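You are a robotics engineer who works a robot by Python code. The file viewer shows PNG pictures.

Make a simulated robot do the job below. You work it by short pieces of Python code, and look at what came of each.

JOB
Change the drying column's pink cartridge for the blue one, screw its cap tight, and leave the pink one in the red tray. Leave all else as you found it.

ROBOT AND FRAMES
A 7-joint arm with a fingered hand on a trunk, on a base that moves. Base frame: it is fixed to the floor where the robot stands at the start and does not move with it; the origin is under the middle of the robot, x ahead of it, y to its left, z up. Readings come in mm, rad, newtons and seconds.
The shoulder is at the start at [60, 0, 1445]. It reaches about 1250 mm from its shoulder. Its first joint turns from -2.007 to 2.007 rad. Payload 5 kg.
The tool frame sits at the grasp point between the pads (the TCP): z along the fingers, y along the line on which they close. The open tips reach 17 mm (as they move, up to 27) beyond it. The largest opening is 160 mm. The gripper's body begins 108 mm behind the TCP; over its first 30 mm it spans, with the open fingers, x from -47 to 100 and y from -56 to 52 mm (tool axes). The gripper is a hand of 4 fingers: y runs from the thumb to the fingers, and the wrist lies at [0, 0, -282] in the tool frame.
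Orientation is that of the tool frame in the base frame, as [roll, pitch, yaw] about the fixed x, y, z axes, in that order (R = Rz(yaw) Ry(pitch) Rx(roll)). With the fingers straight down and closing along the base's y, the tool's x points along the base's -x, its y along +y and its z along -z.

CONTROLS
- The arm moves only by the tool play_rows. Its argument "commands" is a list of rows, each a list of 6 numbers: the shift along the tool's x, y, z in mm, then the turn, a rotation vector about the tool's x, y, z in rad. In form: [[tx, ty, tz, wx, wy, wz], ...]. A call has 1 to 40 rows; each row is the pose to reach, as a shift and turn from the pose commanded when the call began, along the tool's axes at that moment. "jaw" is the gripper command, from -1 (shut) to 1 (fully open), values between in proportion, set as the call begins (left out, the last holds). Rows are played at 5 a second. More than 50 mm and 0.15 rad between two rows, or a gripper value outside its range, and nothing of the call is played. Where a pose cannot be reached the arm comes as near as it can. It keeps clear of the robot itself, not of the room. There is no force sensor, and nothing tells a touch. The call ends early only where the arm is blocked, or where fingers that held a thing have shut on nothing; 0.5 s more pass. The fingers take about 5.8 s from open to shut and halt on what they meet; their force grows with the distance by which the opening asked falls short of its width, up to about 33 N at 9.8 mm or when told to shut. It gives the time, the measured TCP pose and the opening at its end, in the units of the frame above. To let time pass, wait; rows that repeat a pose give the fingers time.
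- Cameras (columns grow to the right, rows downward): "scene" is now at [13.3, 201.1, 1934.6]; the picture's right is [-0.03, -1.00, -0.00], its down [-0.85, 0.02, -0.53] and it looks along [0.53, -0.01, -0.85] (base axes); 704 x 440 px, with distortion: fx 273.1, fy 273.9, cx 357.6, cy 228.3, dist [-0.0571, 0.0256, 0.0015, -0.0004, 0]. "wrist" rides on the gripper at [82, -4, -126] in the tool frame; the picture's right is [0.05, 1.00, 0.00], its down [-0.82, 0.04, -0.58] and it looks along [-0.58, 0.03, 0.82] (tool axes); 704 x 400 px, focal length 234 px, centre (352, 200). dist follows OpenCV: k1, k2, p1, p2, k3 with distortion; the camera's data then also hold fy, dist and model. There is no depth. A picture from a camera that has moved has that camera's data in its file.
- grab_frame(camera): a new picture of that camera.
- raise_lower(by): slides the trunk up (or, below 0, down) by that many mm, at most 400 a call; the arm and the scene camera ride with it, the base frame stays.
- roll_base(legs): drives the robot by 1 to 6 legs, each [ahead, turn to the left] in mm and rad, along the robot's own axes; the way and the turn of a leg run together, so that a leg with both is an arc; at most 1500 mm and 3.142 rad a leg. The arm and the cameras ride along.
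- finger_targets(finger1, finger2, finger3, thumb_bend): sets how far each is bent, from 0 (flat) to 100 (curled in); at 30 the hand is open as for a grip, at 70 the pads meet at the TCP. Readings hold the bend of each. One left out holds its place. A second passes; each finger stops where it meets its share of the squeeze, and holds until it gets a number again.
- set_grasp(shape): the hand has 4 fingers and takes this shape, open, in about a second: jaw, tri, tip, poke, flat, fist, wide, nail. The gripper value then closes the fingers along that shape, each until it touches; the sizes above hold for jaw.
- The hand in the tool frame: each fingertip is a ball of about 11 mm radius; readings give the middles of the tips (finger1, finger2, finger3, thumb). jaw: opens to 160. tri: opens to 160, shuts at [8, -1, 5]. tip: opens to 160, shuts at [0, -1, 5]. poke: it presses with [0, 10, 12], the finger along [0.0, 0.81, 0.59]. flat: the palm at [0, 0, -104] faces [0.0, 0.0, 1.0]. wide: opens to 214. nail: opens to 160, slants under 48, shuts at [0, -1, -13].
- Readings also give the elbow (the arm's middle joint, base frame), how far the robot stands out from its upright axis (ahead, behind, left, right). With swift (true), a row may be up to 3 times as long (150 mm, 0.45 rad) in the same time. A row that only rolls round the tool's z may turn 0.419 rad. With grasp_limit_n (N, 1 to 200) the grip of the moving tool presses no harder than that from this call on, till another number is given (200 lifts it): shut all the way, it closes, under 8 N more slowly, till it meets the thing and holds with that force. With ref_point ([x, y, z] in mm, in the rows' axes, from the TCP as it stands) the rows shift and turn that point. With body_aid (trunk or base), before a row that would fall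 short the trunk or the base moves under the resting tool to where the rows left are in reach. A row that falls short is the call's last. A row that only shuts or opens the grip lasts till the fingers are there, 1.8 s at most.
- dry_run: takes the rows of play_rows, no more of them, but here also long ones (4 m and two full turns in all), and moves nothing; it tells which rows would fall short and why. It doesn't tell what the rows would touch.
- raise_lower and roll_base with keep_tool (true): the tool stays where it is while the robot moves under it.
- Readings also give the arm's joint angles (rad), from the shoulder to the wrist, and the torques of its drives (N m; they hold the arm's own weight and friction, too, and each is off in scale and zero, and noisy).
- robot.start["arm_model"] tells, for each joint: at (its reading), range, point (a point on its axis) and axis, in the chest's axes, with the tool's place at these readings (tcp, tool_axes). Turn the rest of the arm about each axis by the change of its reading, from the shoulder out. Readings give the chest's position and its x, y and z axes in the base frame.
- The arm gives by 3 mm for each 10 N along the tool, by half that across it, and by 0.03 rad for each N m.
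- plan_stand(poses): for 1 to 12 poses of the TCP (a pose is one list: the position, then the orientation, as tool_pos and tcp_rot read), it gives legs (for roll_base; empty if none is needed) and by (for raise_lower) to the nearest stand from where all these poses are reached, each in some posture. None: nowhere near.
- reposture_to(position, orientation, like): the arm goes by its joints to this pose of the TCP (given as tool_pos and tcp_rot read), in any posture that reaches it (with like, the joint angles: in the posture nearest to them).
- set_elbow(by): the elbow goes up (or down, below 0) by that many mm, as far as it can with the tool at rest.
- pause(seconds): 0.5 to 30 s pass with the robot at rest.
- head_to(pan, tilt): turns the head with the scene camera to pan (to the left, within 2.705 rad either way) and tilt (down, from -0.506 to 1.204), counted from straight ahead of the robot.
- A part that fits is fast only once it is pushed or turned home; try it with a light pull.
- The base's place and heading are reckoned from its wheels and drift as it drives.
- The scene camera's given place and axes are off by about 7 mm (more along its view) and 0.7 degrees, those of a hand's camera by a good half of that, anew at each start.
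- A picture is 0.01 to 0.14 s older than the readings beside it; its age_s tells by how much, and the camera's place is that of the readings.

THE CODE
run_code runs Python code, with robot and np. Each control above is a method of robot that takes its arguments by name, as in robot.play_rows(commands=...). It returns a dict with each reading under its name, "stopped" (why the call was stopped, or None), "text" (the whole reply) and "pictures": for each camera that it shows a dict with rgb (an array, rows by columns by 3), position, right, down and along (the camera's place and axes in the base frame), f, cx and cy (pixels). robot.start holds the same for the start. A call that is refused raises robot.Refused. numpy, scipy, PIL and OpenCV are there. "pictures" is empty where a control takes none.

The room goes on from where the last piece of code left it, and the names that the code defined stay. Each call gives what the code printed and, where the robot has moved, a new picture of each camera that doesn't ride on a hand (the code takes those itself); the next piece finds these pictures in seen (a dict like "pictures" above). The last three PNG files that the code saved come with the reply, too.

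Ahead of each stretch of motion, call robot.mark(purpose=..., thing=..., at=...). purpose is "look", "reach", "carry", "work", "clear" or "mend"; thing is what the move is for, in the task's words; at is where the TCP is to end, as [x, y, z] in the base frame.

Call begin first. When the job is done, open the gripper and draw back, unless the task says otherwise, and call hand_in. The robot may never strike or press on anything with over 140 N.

Request:
begin()

```text
The code runs in /workdir/runs/start0.
time: 0.0
tool_pos: [794.0, -447.5, 1053.7]
tcp_rot: [3.141, 0.001, 3.141]
grip_width: 160.0
shape: jaw
bend: [30.0, 30.0, 30.0, 30.0]
fingertips: [[29.7, 90.1, 6.8], [0.4, 89.3, 6.3], [-29.9, 89.9, 7.1], [-0.3, -91.5, 4.2]]
joint angles: [0.152, 1.358, -0.881, 1.087, -2.133, -1.101, 0.545]
joint torques: [1.85, -55.57, -8.45, -6.79, -0.38, 0.79, 0.09]
elbow: [543.7, -111.3, 1521.5]
trunk travel left (down, up): [-800.0, 190.0]
robot x, y, heading: [0.9, 0.2, 0.002]
stands out: [856.0, 310.0, 350.0, 557.0]
chest position: [0.8, -0.5, 1444.9]
chest axes: [[1.0, 0.0, -0.0001], [0.0, 1.0, 0.0001], [0.0001, -0.0001, 1.0]]
head pan, tilt: [-0.028, 1.014]
at 0 s; pictures: scene
```

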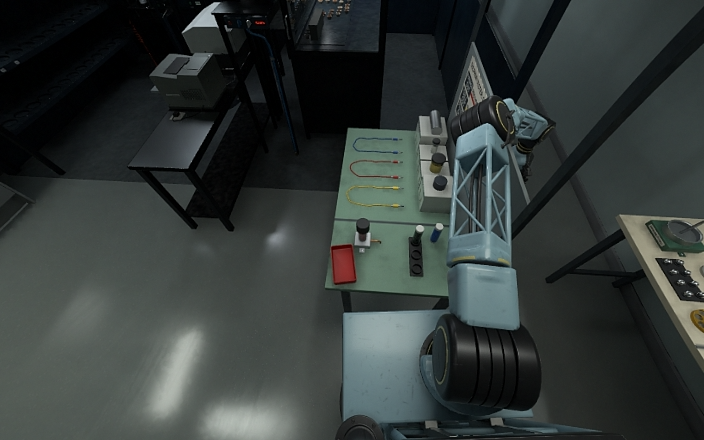

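```python
from PIL import Image
import cv2, json
print({k:(v if k not in('pictures','text') else None) for k,v in robot.start.items()})
r=robot.grab_frame(camera='scene')
p=r['pictures']['scene']
print({k:v for k,v in p.items() if k!='rgb'})
im=Image.fromarray(p['rgb']); im.crop((310,180,470,310)).resize((1280,1040),Image.BICUBIC).save('a.png')
im.crop((310,80,550,250)).resize((1200,850),Image.BICUBIC).save('b.png')
r=robot.grab_frame(camera='wrist')
w=r['pictures']['wrist']
print({k:v for k,v in w.items() if k!='rgb'})
Image.fromarray(w['rgb']).resize((1408,800),Image.BICUBIC).save('c.png')
```

```text
{'stopped': None, 'text': None, 'time': 0.0, 'tool_pos': [794.0, -447.5, 1053.7], 'tcp_rot': [3.141, 0.001, 3.141], 'grip_width': 160.0, 'shape': 'jaw', 'bend': [30.0, 30.0, 30.0, 30.0], 'fingertips': [[29.7, 90.1, 6.8], [0.4, 89.3, 6.3], [-29.9, 89.9, 7.1], [-0.3, -91.5, 4.2]], 'joint angles': [0.152, 1.358, -0.881, 1.087, -2.133, -1.101, 0.545], 'joint torques': [1.85, -55.57, -8.45, -6.79, -0.38, 0.79, 0.09], 'elbow': [543.7, -111.3, 1521.5], 'trunk travel left (down, up)': [-800.0, 190.0], 'robot x, y, heading': [0.9, 0.2, 0.002], 'stands out': [856.0, 310.0, 350.0, 557.0], 'chest position': [0.8, -0.5, 1444.9], 'chest axes': [[1.0, 0.0, -0.0001], [0.0, 1.0, 0.0001], [0.0001, -0.0001, 1.0]], 'head pan, tilt': [-0.028, 1.014], 'pictures': None, 'arm_model': {'at': [0.15184, 1.35839, -0.88191, 1.08751, -2.13227, -1.10113, 0.54524], 'range': [[-1.95477, 1.95477], [-0.31416, 2.70526], [-2.56563, 2.56563], [0.03491, 2.56563], [-2.86234, 2.86234], [-2.00713, 2.00713], [-3.00197, 3.00197]], 'point': [[59.8, 0.1, -99.9], [59.8, 0.1, 0.1], [204.5, -22.0, 31.7], [542.9, -107.5, 78.5], [647.8, -209.9, 32.4], [792.9, -448.7, -109.3], [792.9, -448.7, -179.3]], 'axis': [[0.0001, -0.0001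, -1.0], [0.1512, 0.9885, 0.0], [0.9663, -0.1478, 0.211], [0.2571, 0.6037, -0.7546], [0.463, -0.7623, -0.4522], [-0.8549, -0.5188, -0.0007], [0.0008, 0.0, -1.0]], 'slides': [False, False, False, False, False, False, False], 'tcp': [793.1, -448.7, -391.0], 'tool_axes': [[-1.0, -0.0002, -0.0008], [-0.0002, 1.0, 0.0], [0.0008, 0.0, -1.0]]}}
{'position': array([  13.3,  201.1, 1934.6]), 'right': array([-2.730e-02, -9.996e-01, -1.000e-04]), 'down': array([-0.8487,  0.0232, -0.5284]), 'along': array([ 0.5282, -0.0144, -0.849 ]), 'f': 273.1, 'cx': 357.6, 'cy': 228.3, 'fy': 273.9, 'dist': array([-0.0571,  0.0256,  0.0015, -0.0004,  0.    ]), 'model': 'radial', 'age_s': 0.028}
{'position': array([ 711.4, -453.4, 1177.9]), 'right': array([-5.280e-02,  9.987e-01,  5.000e-04]), 'down': array([0.8141, 0.0427, 0.5792]), 'along': array([ 0.5784,  0.0309, -0.8152]), 'f': 234.2, 'cx': 352.0, 'cy': 200.0, 'age_s': 0.037}
at 0 s; pictures: a.png, b.png, c.png
```

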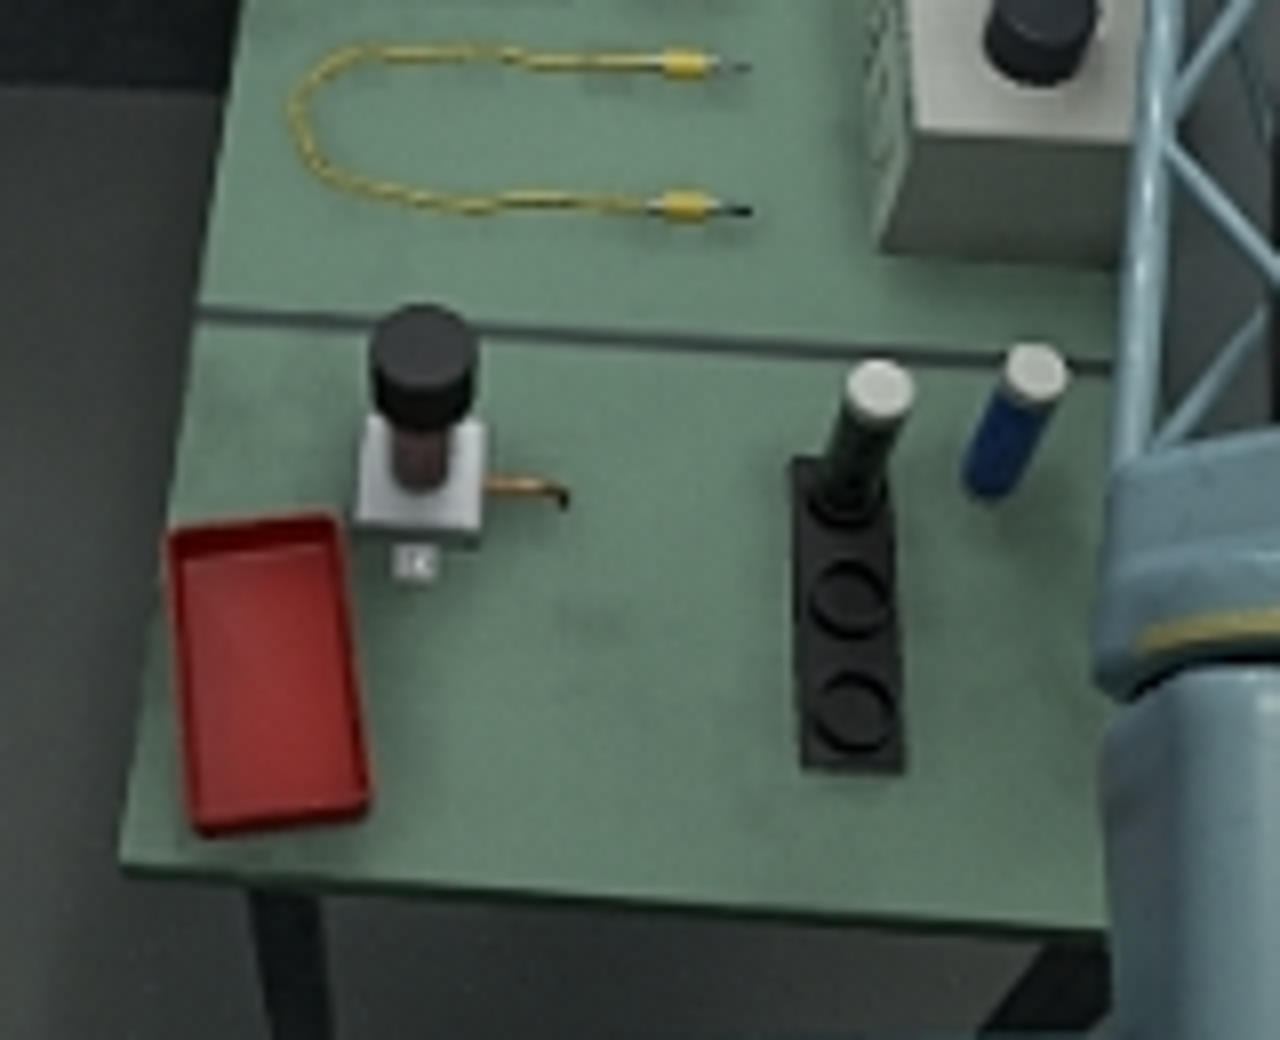

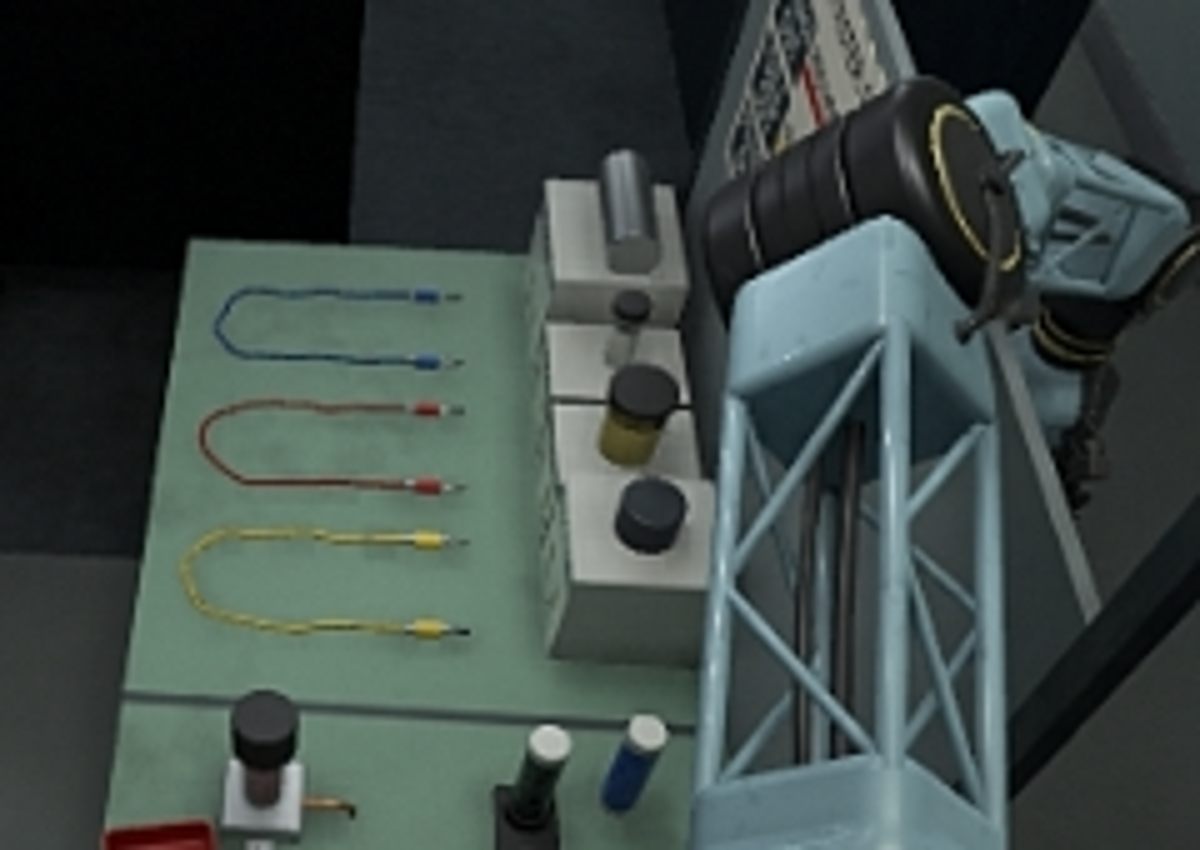

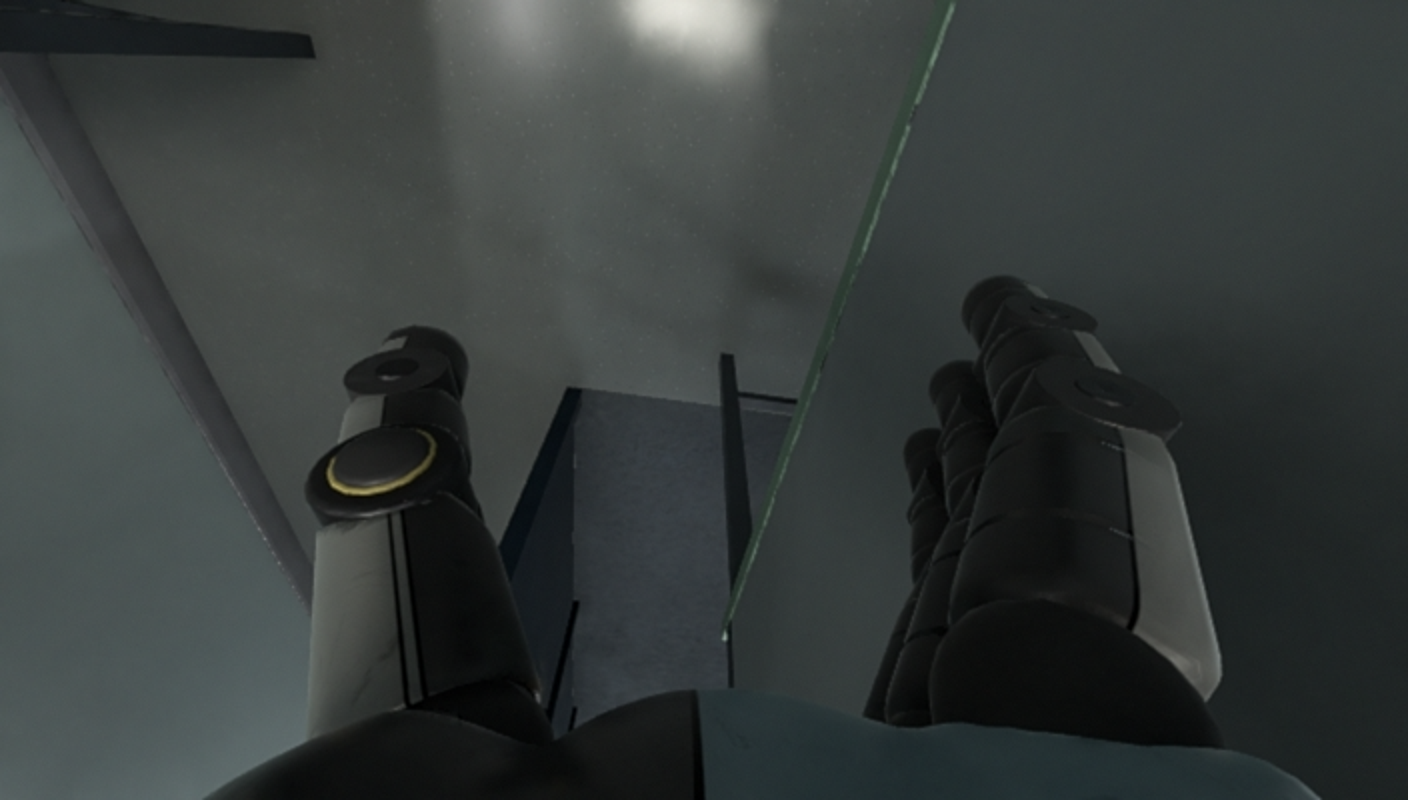

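```python
from scipy.spatial.transform import Rotation as Rot
def ray(p,u,v):
    K=np.array([[p['f'],0,p['cx']],[0,p.get('fy',p['f']),p['cy']],[0,0,1]])
    d=np.array(p.get('dist',np.zeros(5)),float)
    x,y=cv2.undistortPointsIter(np.array([[[u,v]]],float),K,d,None,None,(3,100,1e-9))[0,0]
    r=x*np.array(p['right'])+y*np.array(p['down'])+np.array(p['along'])
    return np.array(p['position'],float),r/np.linalg.norm(r)
def hit(p,u,v,val,ax=2):
    o,d=ray(p,u,v); return o+d*(val-o[ax])/d[ax]
def proj(p,X):
    X=np.atleast_2d(np.array(X,float))-p['position']
    c=np.stack([X@p['right'],X@p['down'],X@p['along']],1)
    K=np.array([[p['f'],0,p['cx']],[0,p.get('fy',p['f']),p['cy']],[0,0,1]])
    return cv2.projectPoints(c,np.zeros(3),np.zeros(3),K,np.array(p.get('dist',np.zeros(5)),float))[0][:,0]
def tri(obs):
    A=np.zeros((3,3));b=np.zeros(3);L=[]
    for p,u,v in obs:
        o,d=ray(p,u,v);M=np.eye(3)-np.outer(d,d);A+=M;b+=M@o;L.append((o,M))
    X=np.linalg.solve(A,b)
    return X,[round(float(np.linalg.norm(M@(X-o))),1) for o,M in L]
def crop(p,box,s,name,gamma=1.0):
    a=(255*(p['rgb']/255.)**gamma).astype(np.uint8)
    Image.fromarray(a).crop(box).resize((int((box[2]-box[0])*s),int((box[3]-box[1])*s)),Image.BICUBIC).save(name)
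np.set_printoptions(precision=1,suppress=True)
S0=p;W0=w
for h in (700,750,800,850,900):
    print(h,'scene: nearL',hit(S0,325,287.5,h),'nearR',hit(S0,448,295,h),'farL',hit(S0,347.5,127.5,h),'far',hit(S0,415,130.5,h),'| wrist far',hit(W0,362,318,h),hit(W0,476,0,h))
crop(S0,(430,20,600,260),5,'a.png',0.7)
crop(S0,(0,0,704,440),2,'b.png',0.6)
crop(W0,(0,0,704,400),2,'c.png',0.6)
```

```text
700 scene: nearL [458.8 342.4 700. ] nearR [ 405.4 -231.   700. ] farL [1610.4  228.   700. ] far [1568. -240.  700.] | wrist far [1612.1 -366.6  700. ] [ 658.6 -262.5  700. ]
750 scene: nearL [440.7 336.6 750. ] nearR [ 389.5 -213.5  750. ] farL [1545.7  226.9  750. ] far [1505.1 -222.1  750. ] | wrist far [1517.8 -375.7  750. ] [ 664.1 -282.4  750. ]
800 scene: nearL [422.7 330.9 800. ] nearR [ 373.7 -196.   800. ] farL [1481.1  225.8  800. ] far [1442.1 -204.3  800. ] | wrist far [1423.6 -384.8  800. ] [ 669.6 -302.4  800. ]
850 scene: nearL [404.6 325.2 850. ] nearR [ 357.8 -178.5  850. ] farL [1416.4  224.7  850. ] far [1379.1 -186.4  850. ] | wrist far [1329.4 -393.8  850. ] [ 675.2 -322.4  850. ]
900 scene: nearL [386.6 319.5 900. ] nearR [ 341.9 -161.   900. ] farL [1351.7  223.6  900. ] far [1316.2 -168.6  900. ] | wrist far [1235.1 -402.9  900. ] [ 680.7 -342.4  900. ]
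at 0 s; pictures: a.png, b.png, c.png
```

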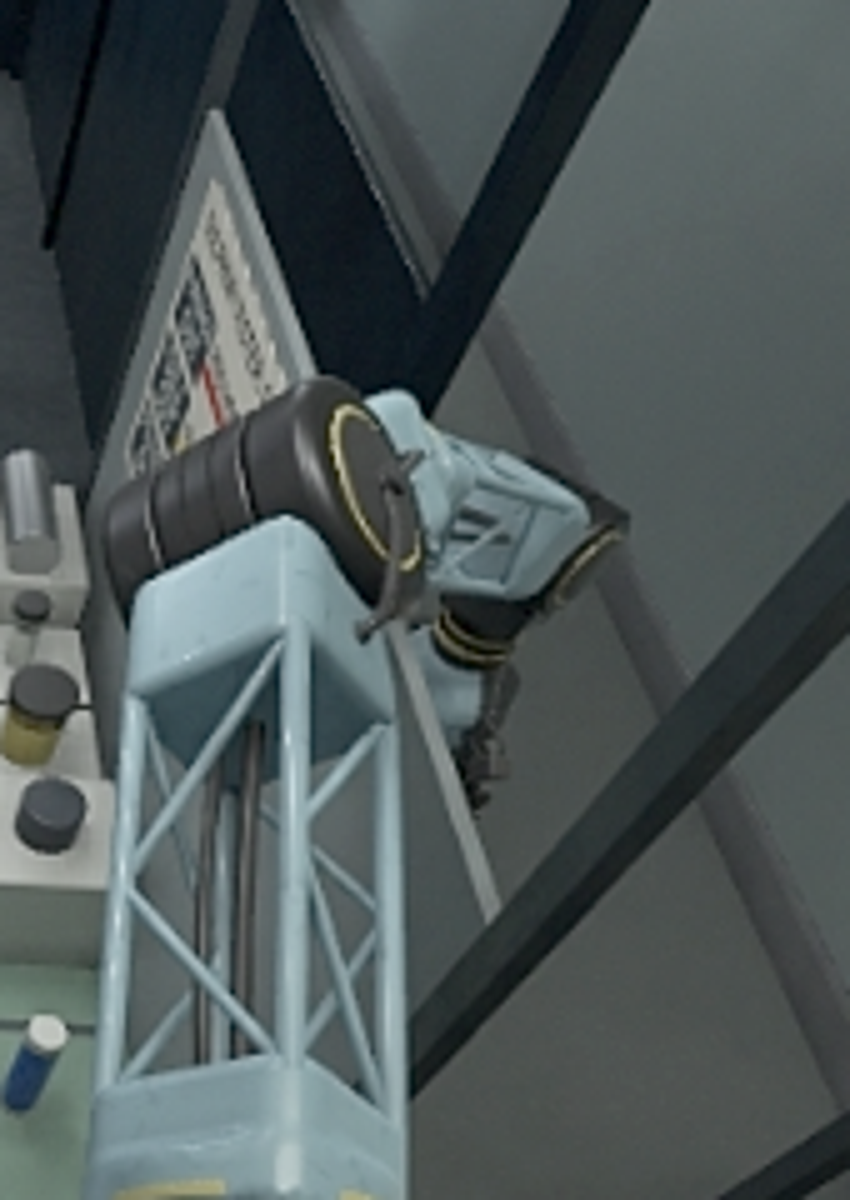

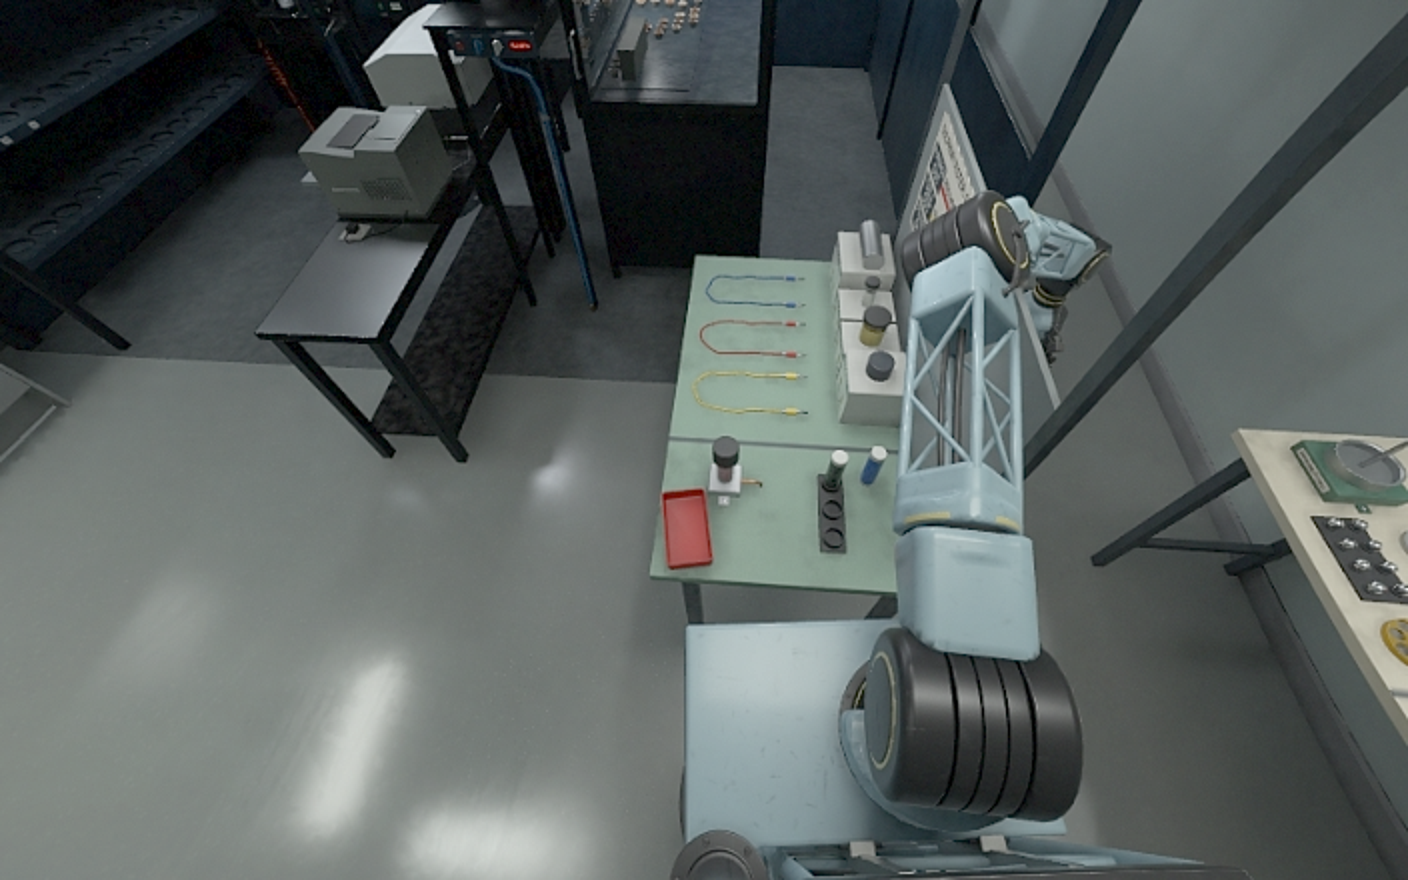

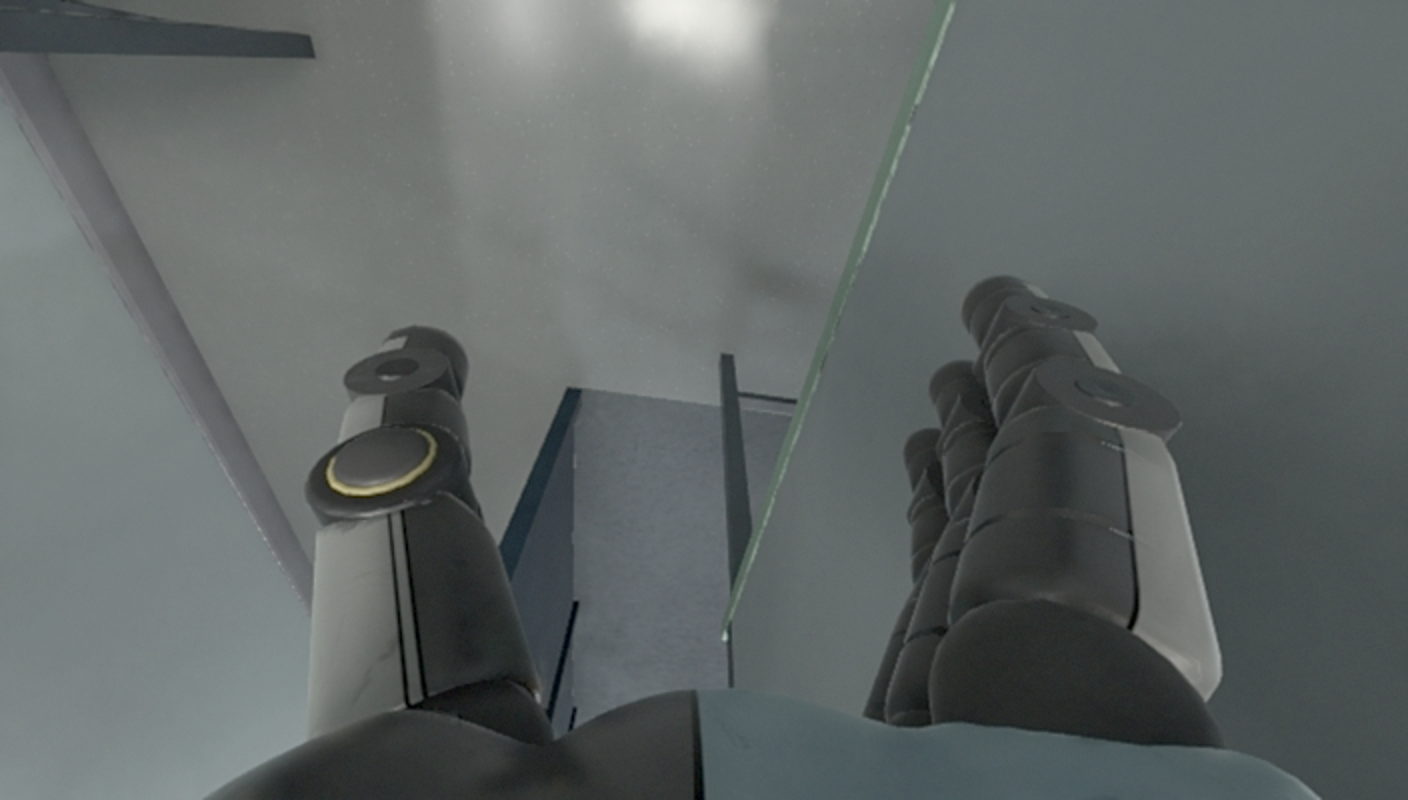

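```python
def hitplane(p,u,v,P0,n):
    o,d=ray(p,u,v);return o+d*((P0-o)@n)/(d@n)
n=np.array([0.103,1,0]);P0=np.array([670,-295,800.])
for uv in [(473.5,42.5),(492,95),(509,146),(529,203),(512,232),(600,127),(700,20),(440,303),(476,38),(487,2)]:
    print(uv,hitplane(S0,*uv,P0,n))
h=797
for nm,uv,z in [('cap',(363,224),960),('colbase',(362.5,239),830),('blue bot',(433.5,239.5),h),('blue top',(439.5,226.3),900),('green top',(420,228.5),905),('tray',(343.5,264),h+10),('rack1',(416.3,255),810),('rack2',(417,269),810)]:
    print(nm,hit(S0,*uv,z))
print(robot.start['text'])
```

```text
(473.5, 42.5) [1358.5 -365.9 1354.1]
(492, 95) [ 940.4 -322.9 1356.5]
(509, 146) [ 666.  -294.6 1355.3]
(529, 203) [ 438.2 -271.1 1360.5]
(512, 232) [ 413.1 -268.5 1251.9]
(600, 127) [ 428.2 -270.1 1611.3]
(700, 20) [ 430.8 -270.4 1773.1]
(440, 303) [ 447.9 -272.1  427.7]
(476, 38) [1343.5 -364.4 1379. ]
(487, 2) [1353.3 -365.4 1507.3]
cap [640.4 161.1 960. ]
colbase [641.5 161.2 830. ]
blue bot [ 648.1 -181.1  797. ]
blue top [ 657.6 -185.7  900. ]
green top [645.3 -94.1 905. ]
tray [528.  250.6 807. ]
rack1 [562.  -83.2 810. ]
rack2 [493.  -76.7 810. ]
time: 0.0
tool_pos: [794.0, -447.5, 1053.7]
tcp_rot: [3.141, 0.001, 3.141]
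grip_width: 160.0
shape: jaw
bend: [30.0, 30.0, 30.0, 30.0]
fingertips: [[29.7, 90.1, 6.8], [0.4, 89.3, 6.3], [-29.9, 89.9, 7.1], [-0.3, -91.5, 4.2]]
joint angles: [0.152, 1.358, -0.881, 1.087, -2.133, -1.101, 0.545]
joint torques: [1.85, -55.57, -8.45, -6.79, -0.38, 0.79, 0.09]
elbow: [543.7, -111.3, 1521.5]
trunk travel left (down, up): [-800.0, 190.0]
robot x, y, heading: [0.9, 0.2, 0.002]
stands out: [856.0, 310.0, 350.0, 557.0]
chest position: [0.8, -0.5, 1444.9]
chest axes: [[1.0, 0.0, -0.0001], [0.0, 1.0, 0.0001], [0.0001, -0.0001, 1.0]]
head pan, tilt: [-0.028, 1.014]
at 0 s; pictures: none, as the robot has not moved
```

```python
robot.mark(purpose='look',thing='room above the bench panel',at=[794,-447.5,1053.7])
r=robot.head_to(pan=-0.45,tilt=0.35)
print(r['text'])
S1=r['pictures']['scene'] if r['pictures'] else robot.grab_frame(camera='scene')['pictures']['scene']
print({k:v for k,v in S1.items() if k!='rgb'})
crop(S1,(0,0,704,440),2,'a.png',0.6)
```

```text
time: 1.4
tool_pos: [793.9, -447.4, 1053.7]
tcp_rot: [3.141, 0.001, 3.141]
grip_width: 160.0
shape: jaw
bend: [30.0, 30.0, 30.0, 30.0]
fingertips: [[29.7, 90.1, 6.8], [0.4, 89.3, 6.3], [-29.9, 89.9, 7.1], [-0.3, -91.5, 4.2]]
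joint angles: [0.152, 1.358, -0.881, 1.087, -2.133, -1.101, 0.545]
joint torques: [2.73, -54.71, -8.8, -7.1, -0.43, 0.86, 0.03]
elbow: [543.7, -111.3, 1521.5]
trunk travel left (down, up): [-800.0, 190.0]
robot x, y, heading: [0.9, 0.2, 0.002]
stands out: [856.0, 310.0, 350.0, 557.0]
chest position: [0.8, -0.5, 1444.9]
chest axes: [[1.0, 0.0, -0.0001], [0.0, 1.0, 0.0001], [0.0001, -0.0001, 1.0]]
head pan, tilt: [-0.452, 0.351]
{'position': array([  30.9,  159.1, 1994.5]), 'right': array([-0.4, -0.9,  0. ]), 'down': array([-0.3,  0.1, -0.9]), 'along': array([ 0.8, -0.4, -0.3]), 'f': 273.1, 'cx': 357.6, 'cy': 228.3, 'fy': 273.9, 'dist': array([-0.1,  0. ,  0. , -0. ,  0. ]), 'model': 'radial', 'age_s': 0.036}
at 1 s; pictures: scene, a.png
```

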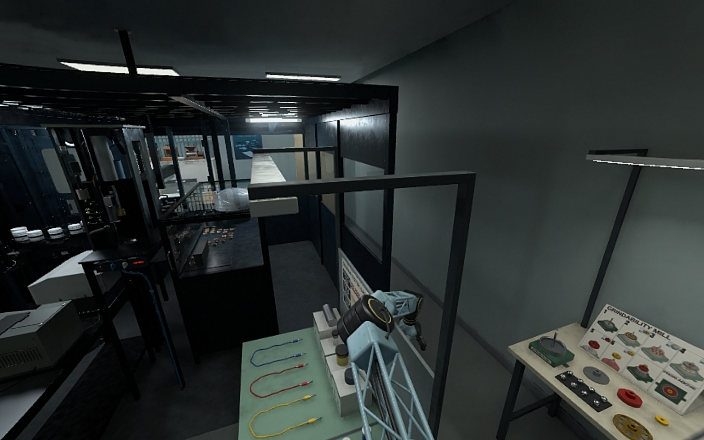

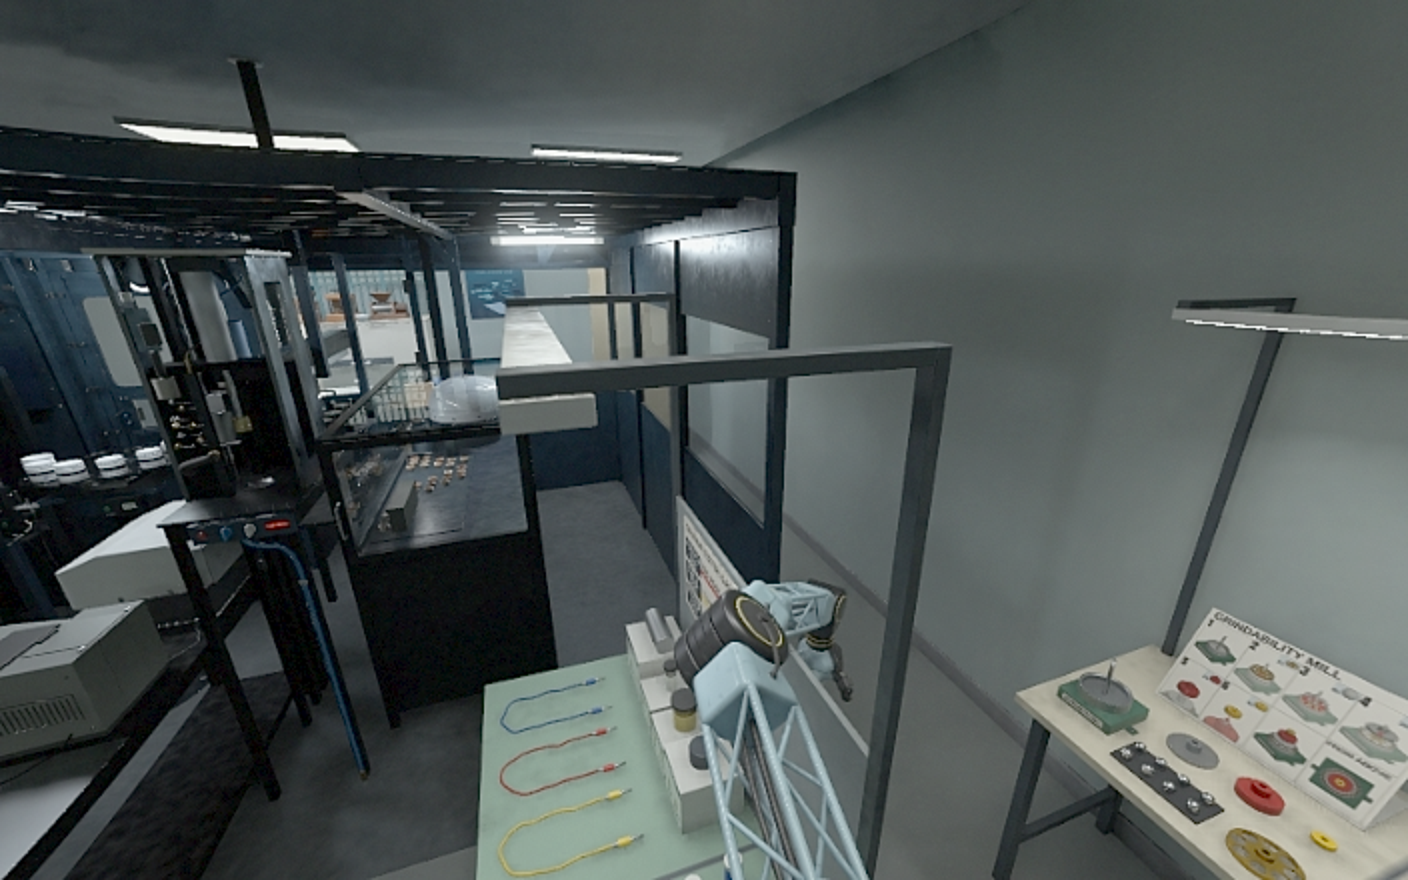

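```python
for uv in [(470,173),(461,185),(336,147),(340,248),(433,378),(440,380)]:
    print(uv,hitplane(S1,*uv,P0,n))
n2=np.array([1,-0.1,0.]);P2=np.array([410,-270,0.])
for uv in [(475,173),(458,184),(249,187),(249,199),(250,217),(297,213)]:
    print(uv,hitplane(S1,*uv,P2,n2))
print(tri([(S0,347.5,127.5),(S1,242.5,342.5)]))
AM=robot.start['arm_model']
def fk(q,chest=np.array([0.8,-0.5,1444.9])):
    pts=np.array(AM['point'],float);ax=np.array(AM['axis'],float)
    tcp=np.array(AM['tcp'],float);T=np.array(AM['tool_axes'],float).T
    for i in range(7):
        Rm=Rot.from_rotvec(ax[i]/np.linalg.norm(ax[i])*(q[i]-AM['at'][i])).as_matrix()
        o=pts[i].copy()
        pts[i+1:]=(pts[i+1:]-o)@Rm.T+o;ax[i+1:]=ax[i+1:]@Rm.T
        tcp=Rm@(tcp-o)+o;T=Rm@T
    return pts+chest,tcp+chest,T
print(fk(r['joint angles']))
print(robot.dry_run(commands=[[0,0,-100,0,0,0],[0,0,-200,0,0,0],[0,0,-360,0,0,0],[0,300,-360,0,0,0],[150,600,-100,0,0,0]]))
```

```text
(470, 173) [ 412.  -268.4 1915.2]
(461, 185) [ 433.  -270.6 1887.7]
(336, 147) [1366.3 -366.7 1908.1]
(340, 248) [1336.  -363.6 1364.1]
(433, 378) [ 440.3 -271.3 1351.7]
(440, 380) [ 412.4 -268.5 1374.7]
(475, 173) [ 409.1 -279.  1915. ]
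(458, 184) [ 412.9 -240.8 1895.6]
(249, 187) [ 450.1  131.2 1915.9]
(249, 199) [ 450.3  133.3 1898.2]
(250, 217) [ 450.5  135.3 1870.7]
(297, 213) [ 443.5   65.5 1869.4]
(array([1559.8,  226.2,  738.3]), [1.2, 1.2])
(array([[  60.6,   -0.4, 1345. ],
       [  60.6,   -0.4, 1445. ],
       [ 205.3,  -22.5, 1476.7],
       [ 543.7, -108. , 1523.6],
       [ 648.6, -210.4, 1477.5],
       [ 794. , -449. , 1335.7],
       [ 794. , -449. , 1265.7]]), array([ 794.3, -448.9, 1054. ]), array([[-1., -0.,  0.],
       [-0.,  1.,  0.],
       [-0.,  0., -1.]]))
{'stopped': None, 'text': 'every row is in reach\nfingertips at the last pose, as now bent (base frame): [[613.0, 241.0, 1146.0], [643.0, 241.0, 1147.0], [673.0, 241.0, 1147.0], [643.0, 59.0, 1150.0]]', 'every row is in reach': '', 'fingertips at the last pose, as now bent (base frame)': [[613.0, 241.0, 1146.0], [643.0, 241.0, 1147.0], [673.0, 241.0, 1147.0], [643.0, 59.0, 1150.0]], 'pictures': {}}
at 1 s; pictures: scene
```

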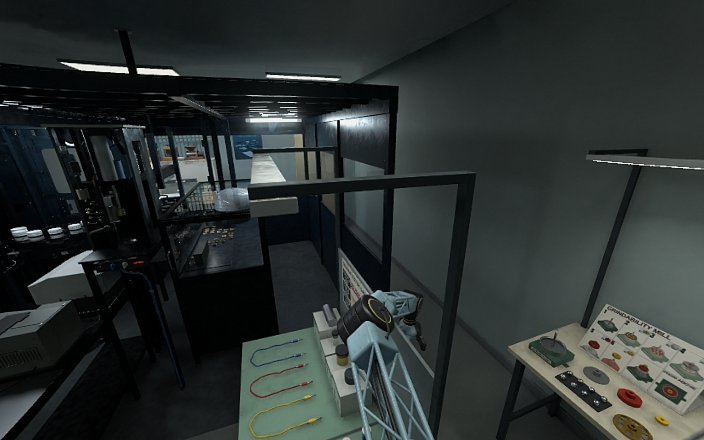

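```python
np.set_printoptions(precision=3,suppress=True)
def Rof(r): return Rot.from_euler('xyz',r['tcp_rot'])
RD=Rot.from_matrix(np.diag([-1.,1,-1]))
def Ry(yaw): return Rot.from_euler('z',yaw)*RD
class C: pass
C.p=np.array(r['tool_pos'],float);C.R=Rof(r);C.last=r
def torows(poses):
    return [list(map(float,np.r_[C.R.inv().apply(np.array(p,float)-C.p),(C.R.inv()*R).as_rotvec()])) for p,R in poses]
def show(r):
    print('t',r['time'],'stopped',r['stopped'],'pos',r['tool_pos'],'rot',r['tcp_rot'],'w',r['grip_width'],'\n q',r['joint angles'],'elbow',r['elbow'],'chest',r['chest position'],'\n tq',r['joint torques'],'tips',r['fingertips'],'bend',r['bend'])
def play(poses,quiet=False,**kw):
    r=robot.play_rows(commands=torows(poses),**kw)
    C.last=r
    if r['stopped']:
        print(r['text']);C.p=np.array(r['tool_pos'],float);C.R=Rof(r)
    else:
        C.p=np.array(poses[-1][0],float);C.R=poses[-1][1]
        if not quiet: show(r)
    return r
def path(wps,step=45,astep=0.14,smooth=2):
    # wps: list of (pos,R); rounded corners, even steps
    P=[C.p]+[np.array(p,float) for p,_ in wps];Rs=[C.R]+[R for _,R in wps]
    def mix(i,t,P,Rs): return P[i]*(1-t)+P[i+1]*t, Rs[i]*Rot.from_rotvec(t*(Rs[i].inv()*Rs[i+1]).as_rotvec())
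    for _ in range(smooth):
        if len(P)<3: break
        N=[(P[0],Rs[0])]
        for i in range(len(P)-1):
            L=np.linalg.norm(P[i+1]-P[i]);t=min(0.25,25/max(L,1e-6))
            if i>0:N.append(mix(i,t,P,Rs))
            if i<len(P)-2:N.append(mix(i,1-t,P,Rs))
        N.append((P[-1],Rs[-1]));P=[a for a,_ in N];Rs=[b for _,b in N]
    c=np.r_[0,np.cumsum([max(np.linalg.norm(P[i+1]-P[i])/step,(Rs[i].inv()*Rs[i+1]).magnitude()/astep,1e-9) for i in range(len(P)-1)])]
    nrow=int(np.ceil(c[-1]));out=[]
    for s in np.linspace(0,c[-1],nrow+1)[1:]:
        i=min(np.searchsorted(c,s,side='right')-1,len(P)-2)
        out.append(mix(i,(s-c[i])/(c[i+1]-c[i]),P,Rs))
    return out
def wrist(): return robot.grab_frame(camera='wrist')['pictures']['wrist']
def scene(): return robot.grab_frame(camera='scene')['pictures']['scene']
robot.mark(purpose='look',thing='drying column',at=[794,-447.5,1053.7])
r=robot.head_to(pan=-0.15,tilt=1.0)
robot.mark(purpose='reach',thing="drying column's cap",at=[803,-435,1420])
r=play(path([([794,-450,1380],RD),([803,-435,1420],RD)]))
W1=wrist();crop(W1,(0,0,704,400),2,'c.png',0.7)
```

```text
t 5.6 stopped None pos [802.4, -437.4, 1421.0] rot [3.141, 0.001, 3.141] w 160.0 
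 q [0.134, 1.031, -1.058, 0.915, -2.297, -1.55, 0.674] elbow [490.6, -98.6, 1683.4] chest [0.4, 0.5, 1446.4] 
 tq [2.02, -51.9, -5.77, -9.94, -0.34, 0.63, 0.03] tips [[30.3, 90.5, 5.7], [0.0, 90.3, 5.5], [-29.2, 89.6, 6.3], [-0.3, -91.5, 4.2]] bend [30.0, 30.0, 30.0, 30.0]
at 6 s; pictures: scene, c.png
```

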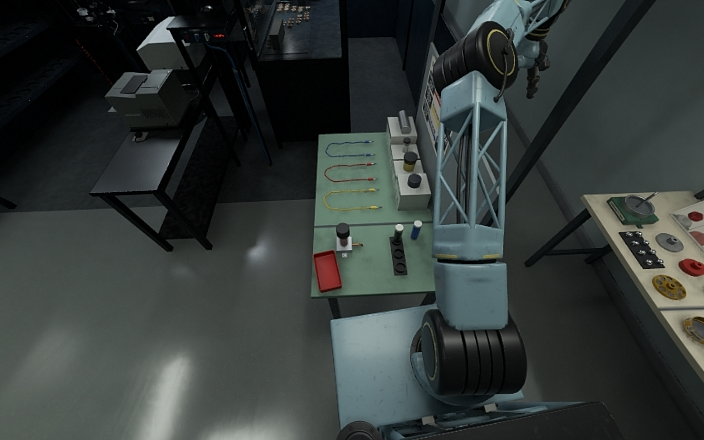

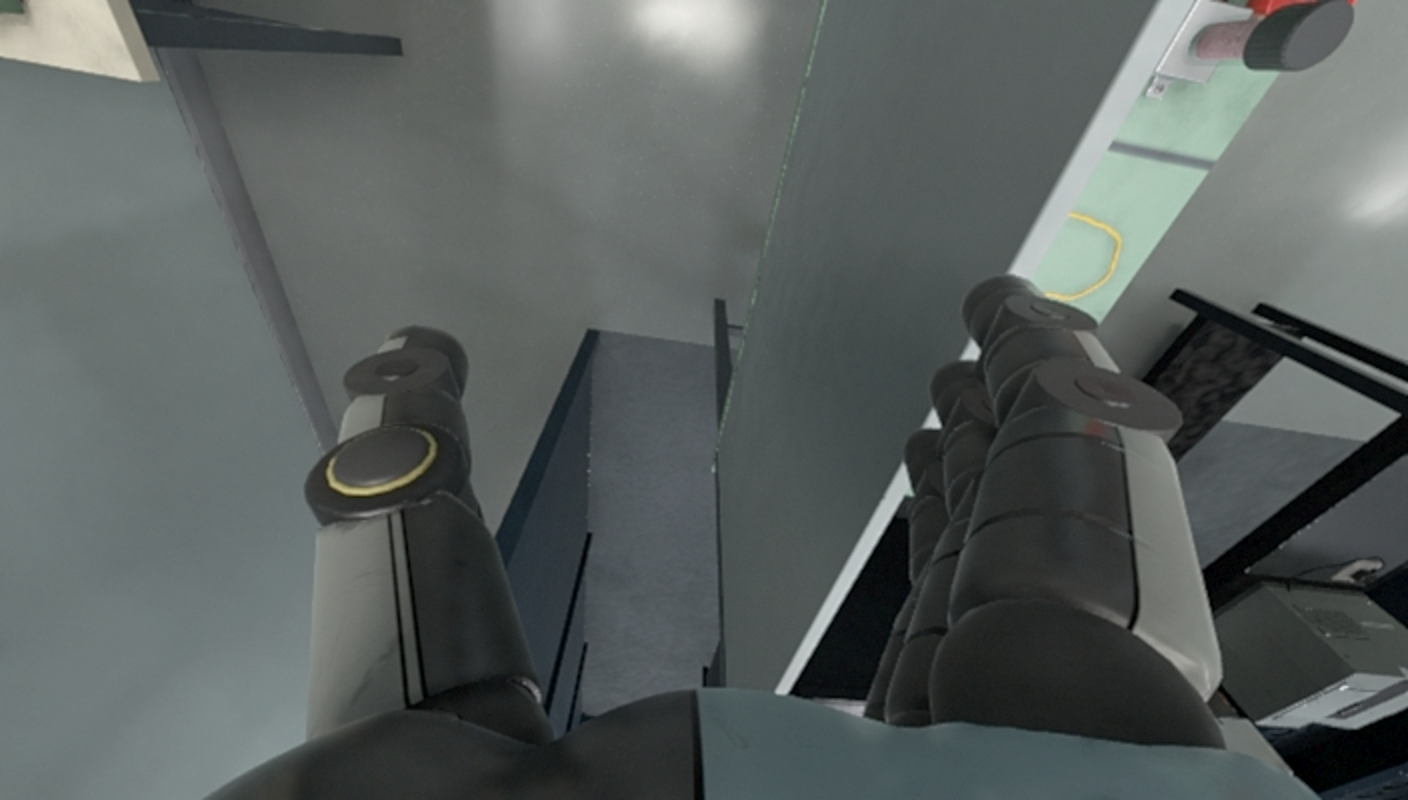

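```python
S2=seen['scene']
o,d1=ray(W1,1172/2,2/2);_,d2=ray(W1,785/2,688/2);nn=np.cross(d1,d2)
for uv in [(473.5,42.5),(492,95),(509,146),(528,203)]: print(hitplane(S0,*uv,o,nn))
print('cap',tri([(S0,363,223.8),(W1,1317/2,35/2)]))
print('corner',tri([(W0,362,318),(W1,357.5,234.5)]))
crop(S2,(300,200,440,310),8,'a.png')
crop(W1,(560,0,704,100),8,'b.png')
```

```text
[1359.422 -366.301 1353.691]
[ 940.533 -322.928 1356.427]
[ 664.32  -293.303 1356.852]
[ 439.837 -270.078 1358.345]
cap (array([656.712, 164.717, 949.629]), [8.4, 8.4])
corner (array([1441.424, -381.925,  790.45 ]), [1.1, 1.1])
at 6 s; pictures: a.png, b.png
```

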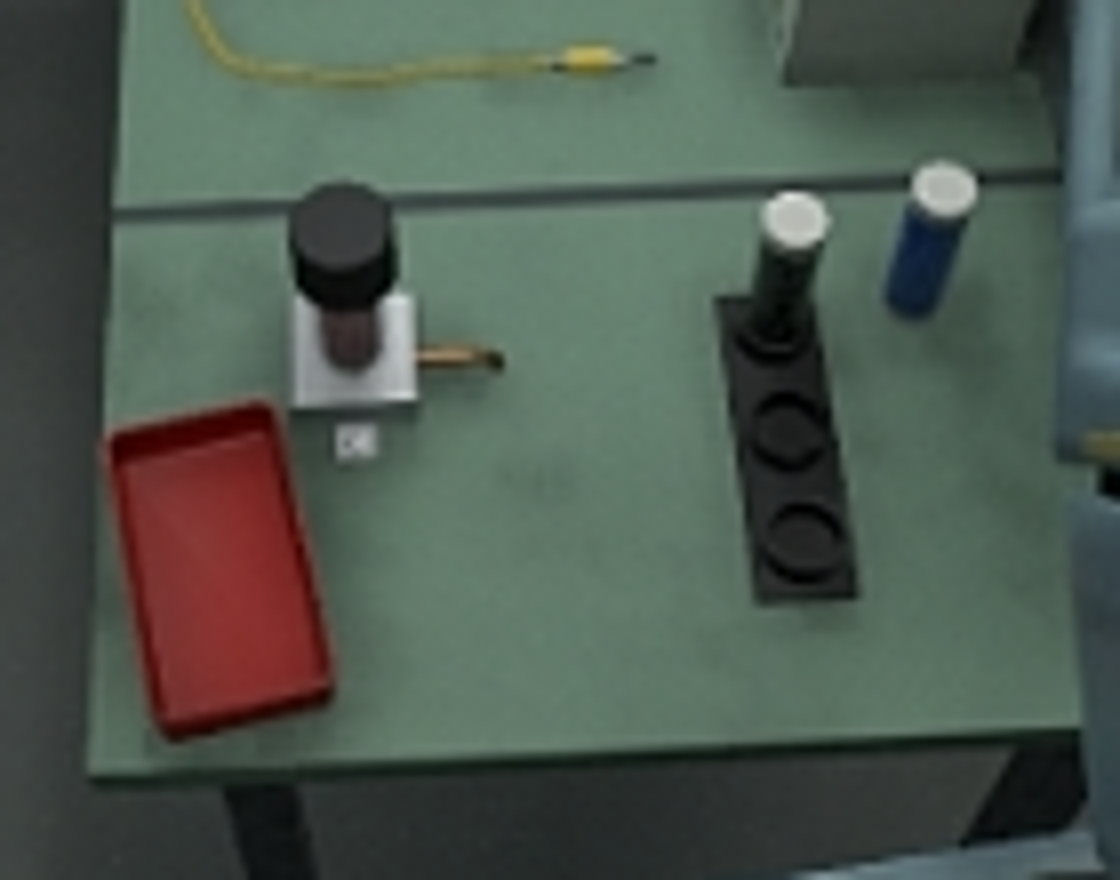

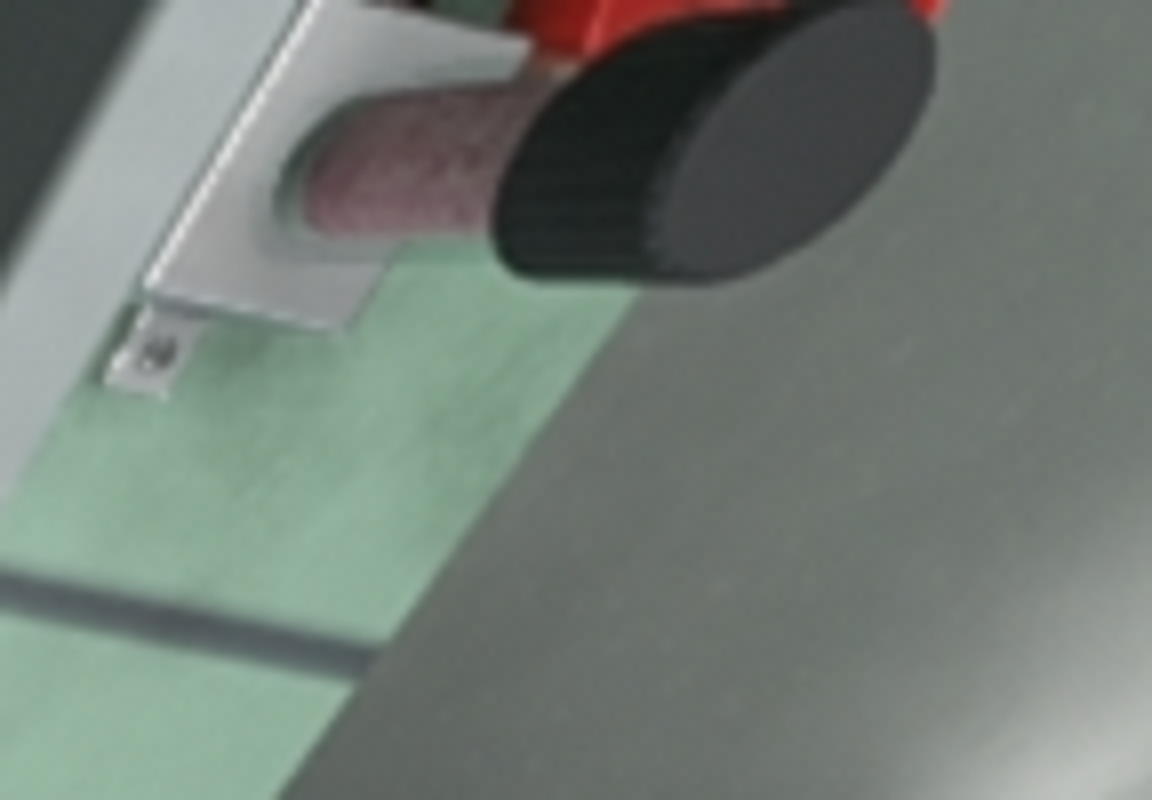

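```python
robot.mark(purpose='reach',thing="drying column's cap",at=[720,40,1170])
r=play(path([([880,-165,1420],Ry(-0.45)),([720,40,1170],Ry(-1.15))]))
W2=wrist();crop(W2,(0,0,704,400),2,'c.png',0.8)
```

```text
t 9.2 stopped None pos [721.0, 38.8, 1167.6] rot [3.14, 0.0, 1.991] w 160.0 
 q [-0.822, 1.114, -1.148, 1.812, -1.963, -1.087, 1.932] elbow [401.1, 307.0, 1651.1] chest [-0.2, -0.2, 1443.2] 
 tq [0.03, -42.69, -11.28, -6.25, -0.37, 0.73, 0.06] tips [[30.3, 90.5, 5.7], [0.0, 90.3, 5.5], [-29.2, 89.6, 6.3], [-0.3, -91.5, 4.2]] bend [30.0, 30.0, 30.0, 30.0]
at 9 s; pictures: scene, c.png
```

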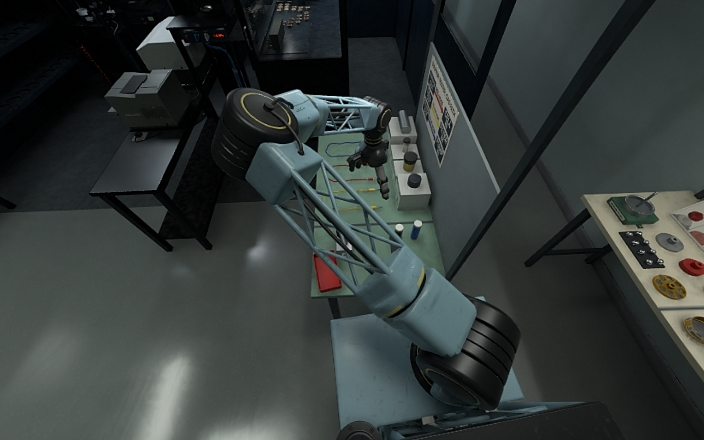

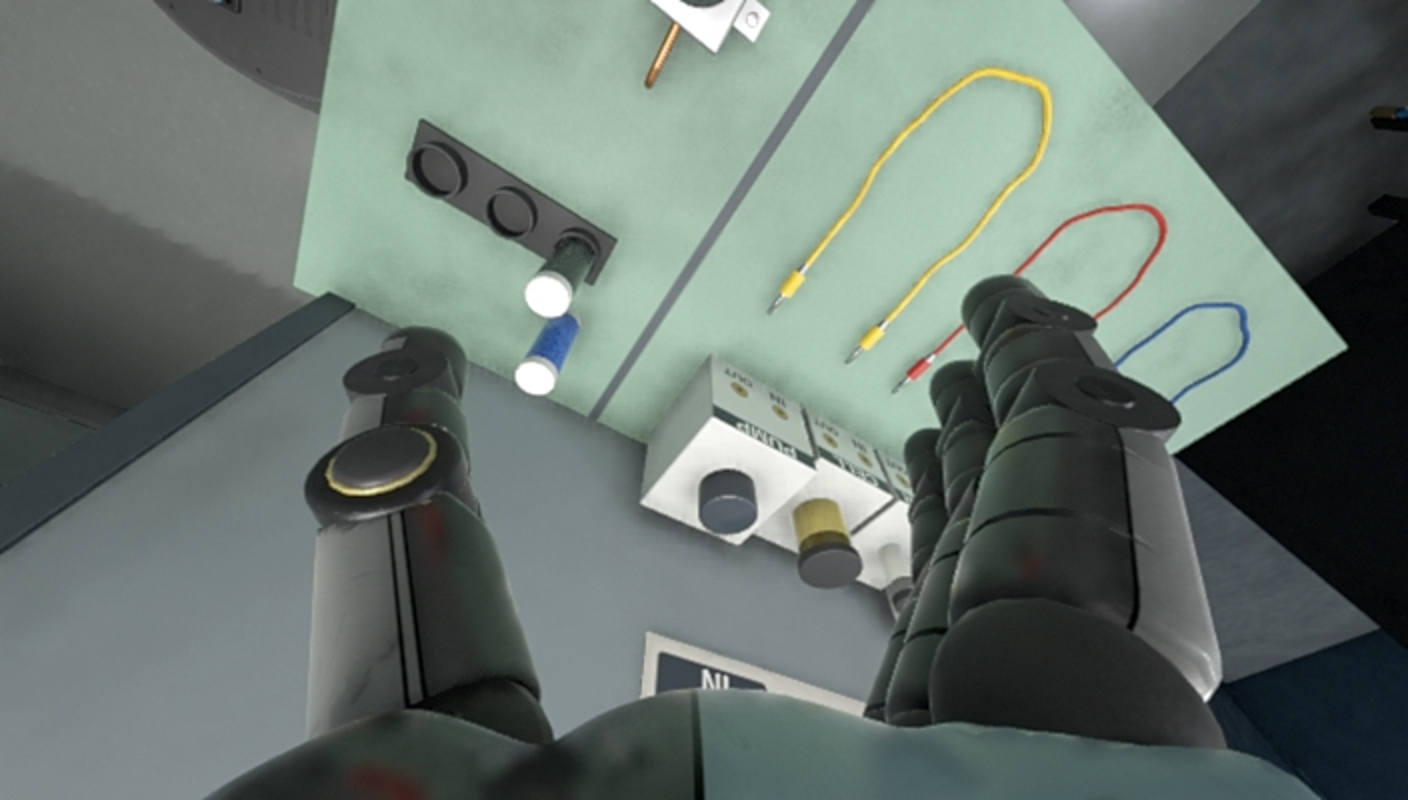

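```python
robot.mark(purpose='reach',thing="drying column's cap",at=[655,165,1040])
r=play(path([([655,165,1040],Ry(-1.8))]),jaw=0.3)
W3=wrist();crop(W3,(0,0,704,400),2,'c.png',0.8)
```

```text
t 11.6 stopped None pos [653.4, 161.1, 1039.4] rot [-3.139, 0.002, 1.345] w 103.1 
 q [-1.025, 1.264, -1.033, 1.904, -1.724, -0.977, 2.621] elbow [343.1, 389.7, 1573.4] chest [-0.4, -0.0, 1443.2] 
 tq [1.05, -42.89, -11.32, -4.41, -0.43, 0.84, 0.12] tips [[30.2, 62.1, 7.1], [-0.1, 62.6, 7.1], [-30.4, 62.2, 7.1], [0.1, -65.5, 3.0]] bend [44.0, 44.0, 44.0, 45.0]
at 12 s; pictures: scene, c.png
```

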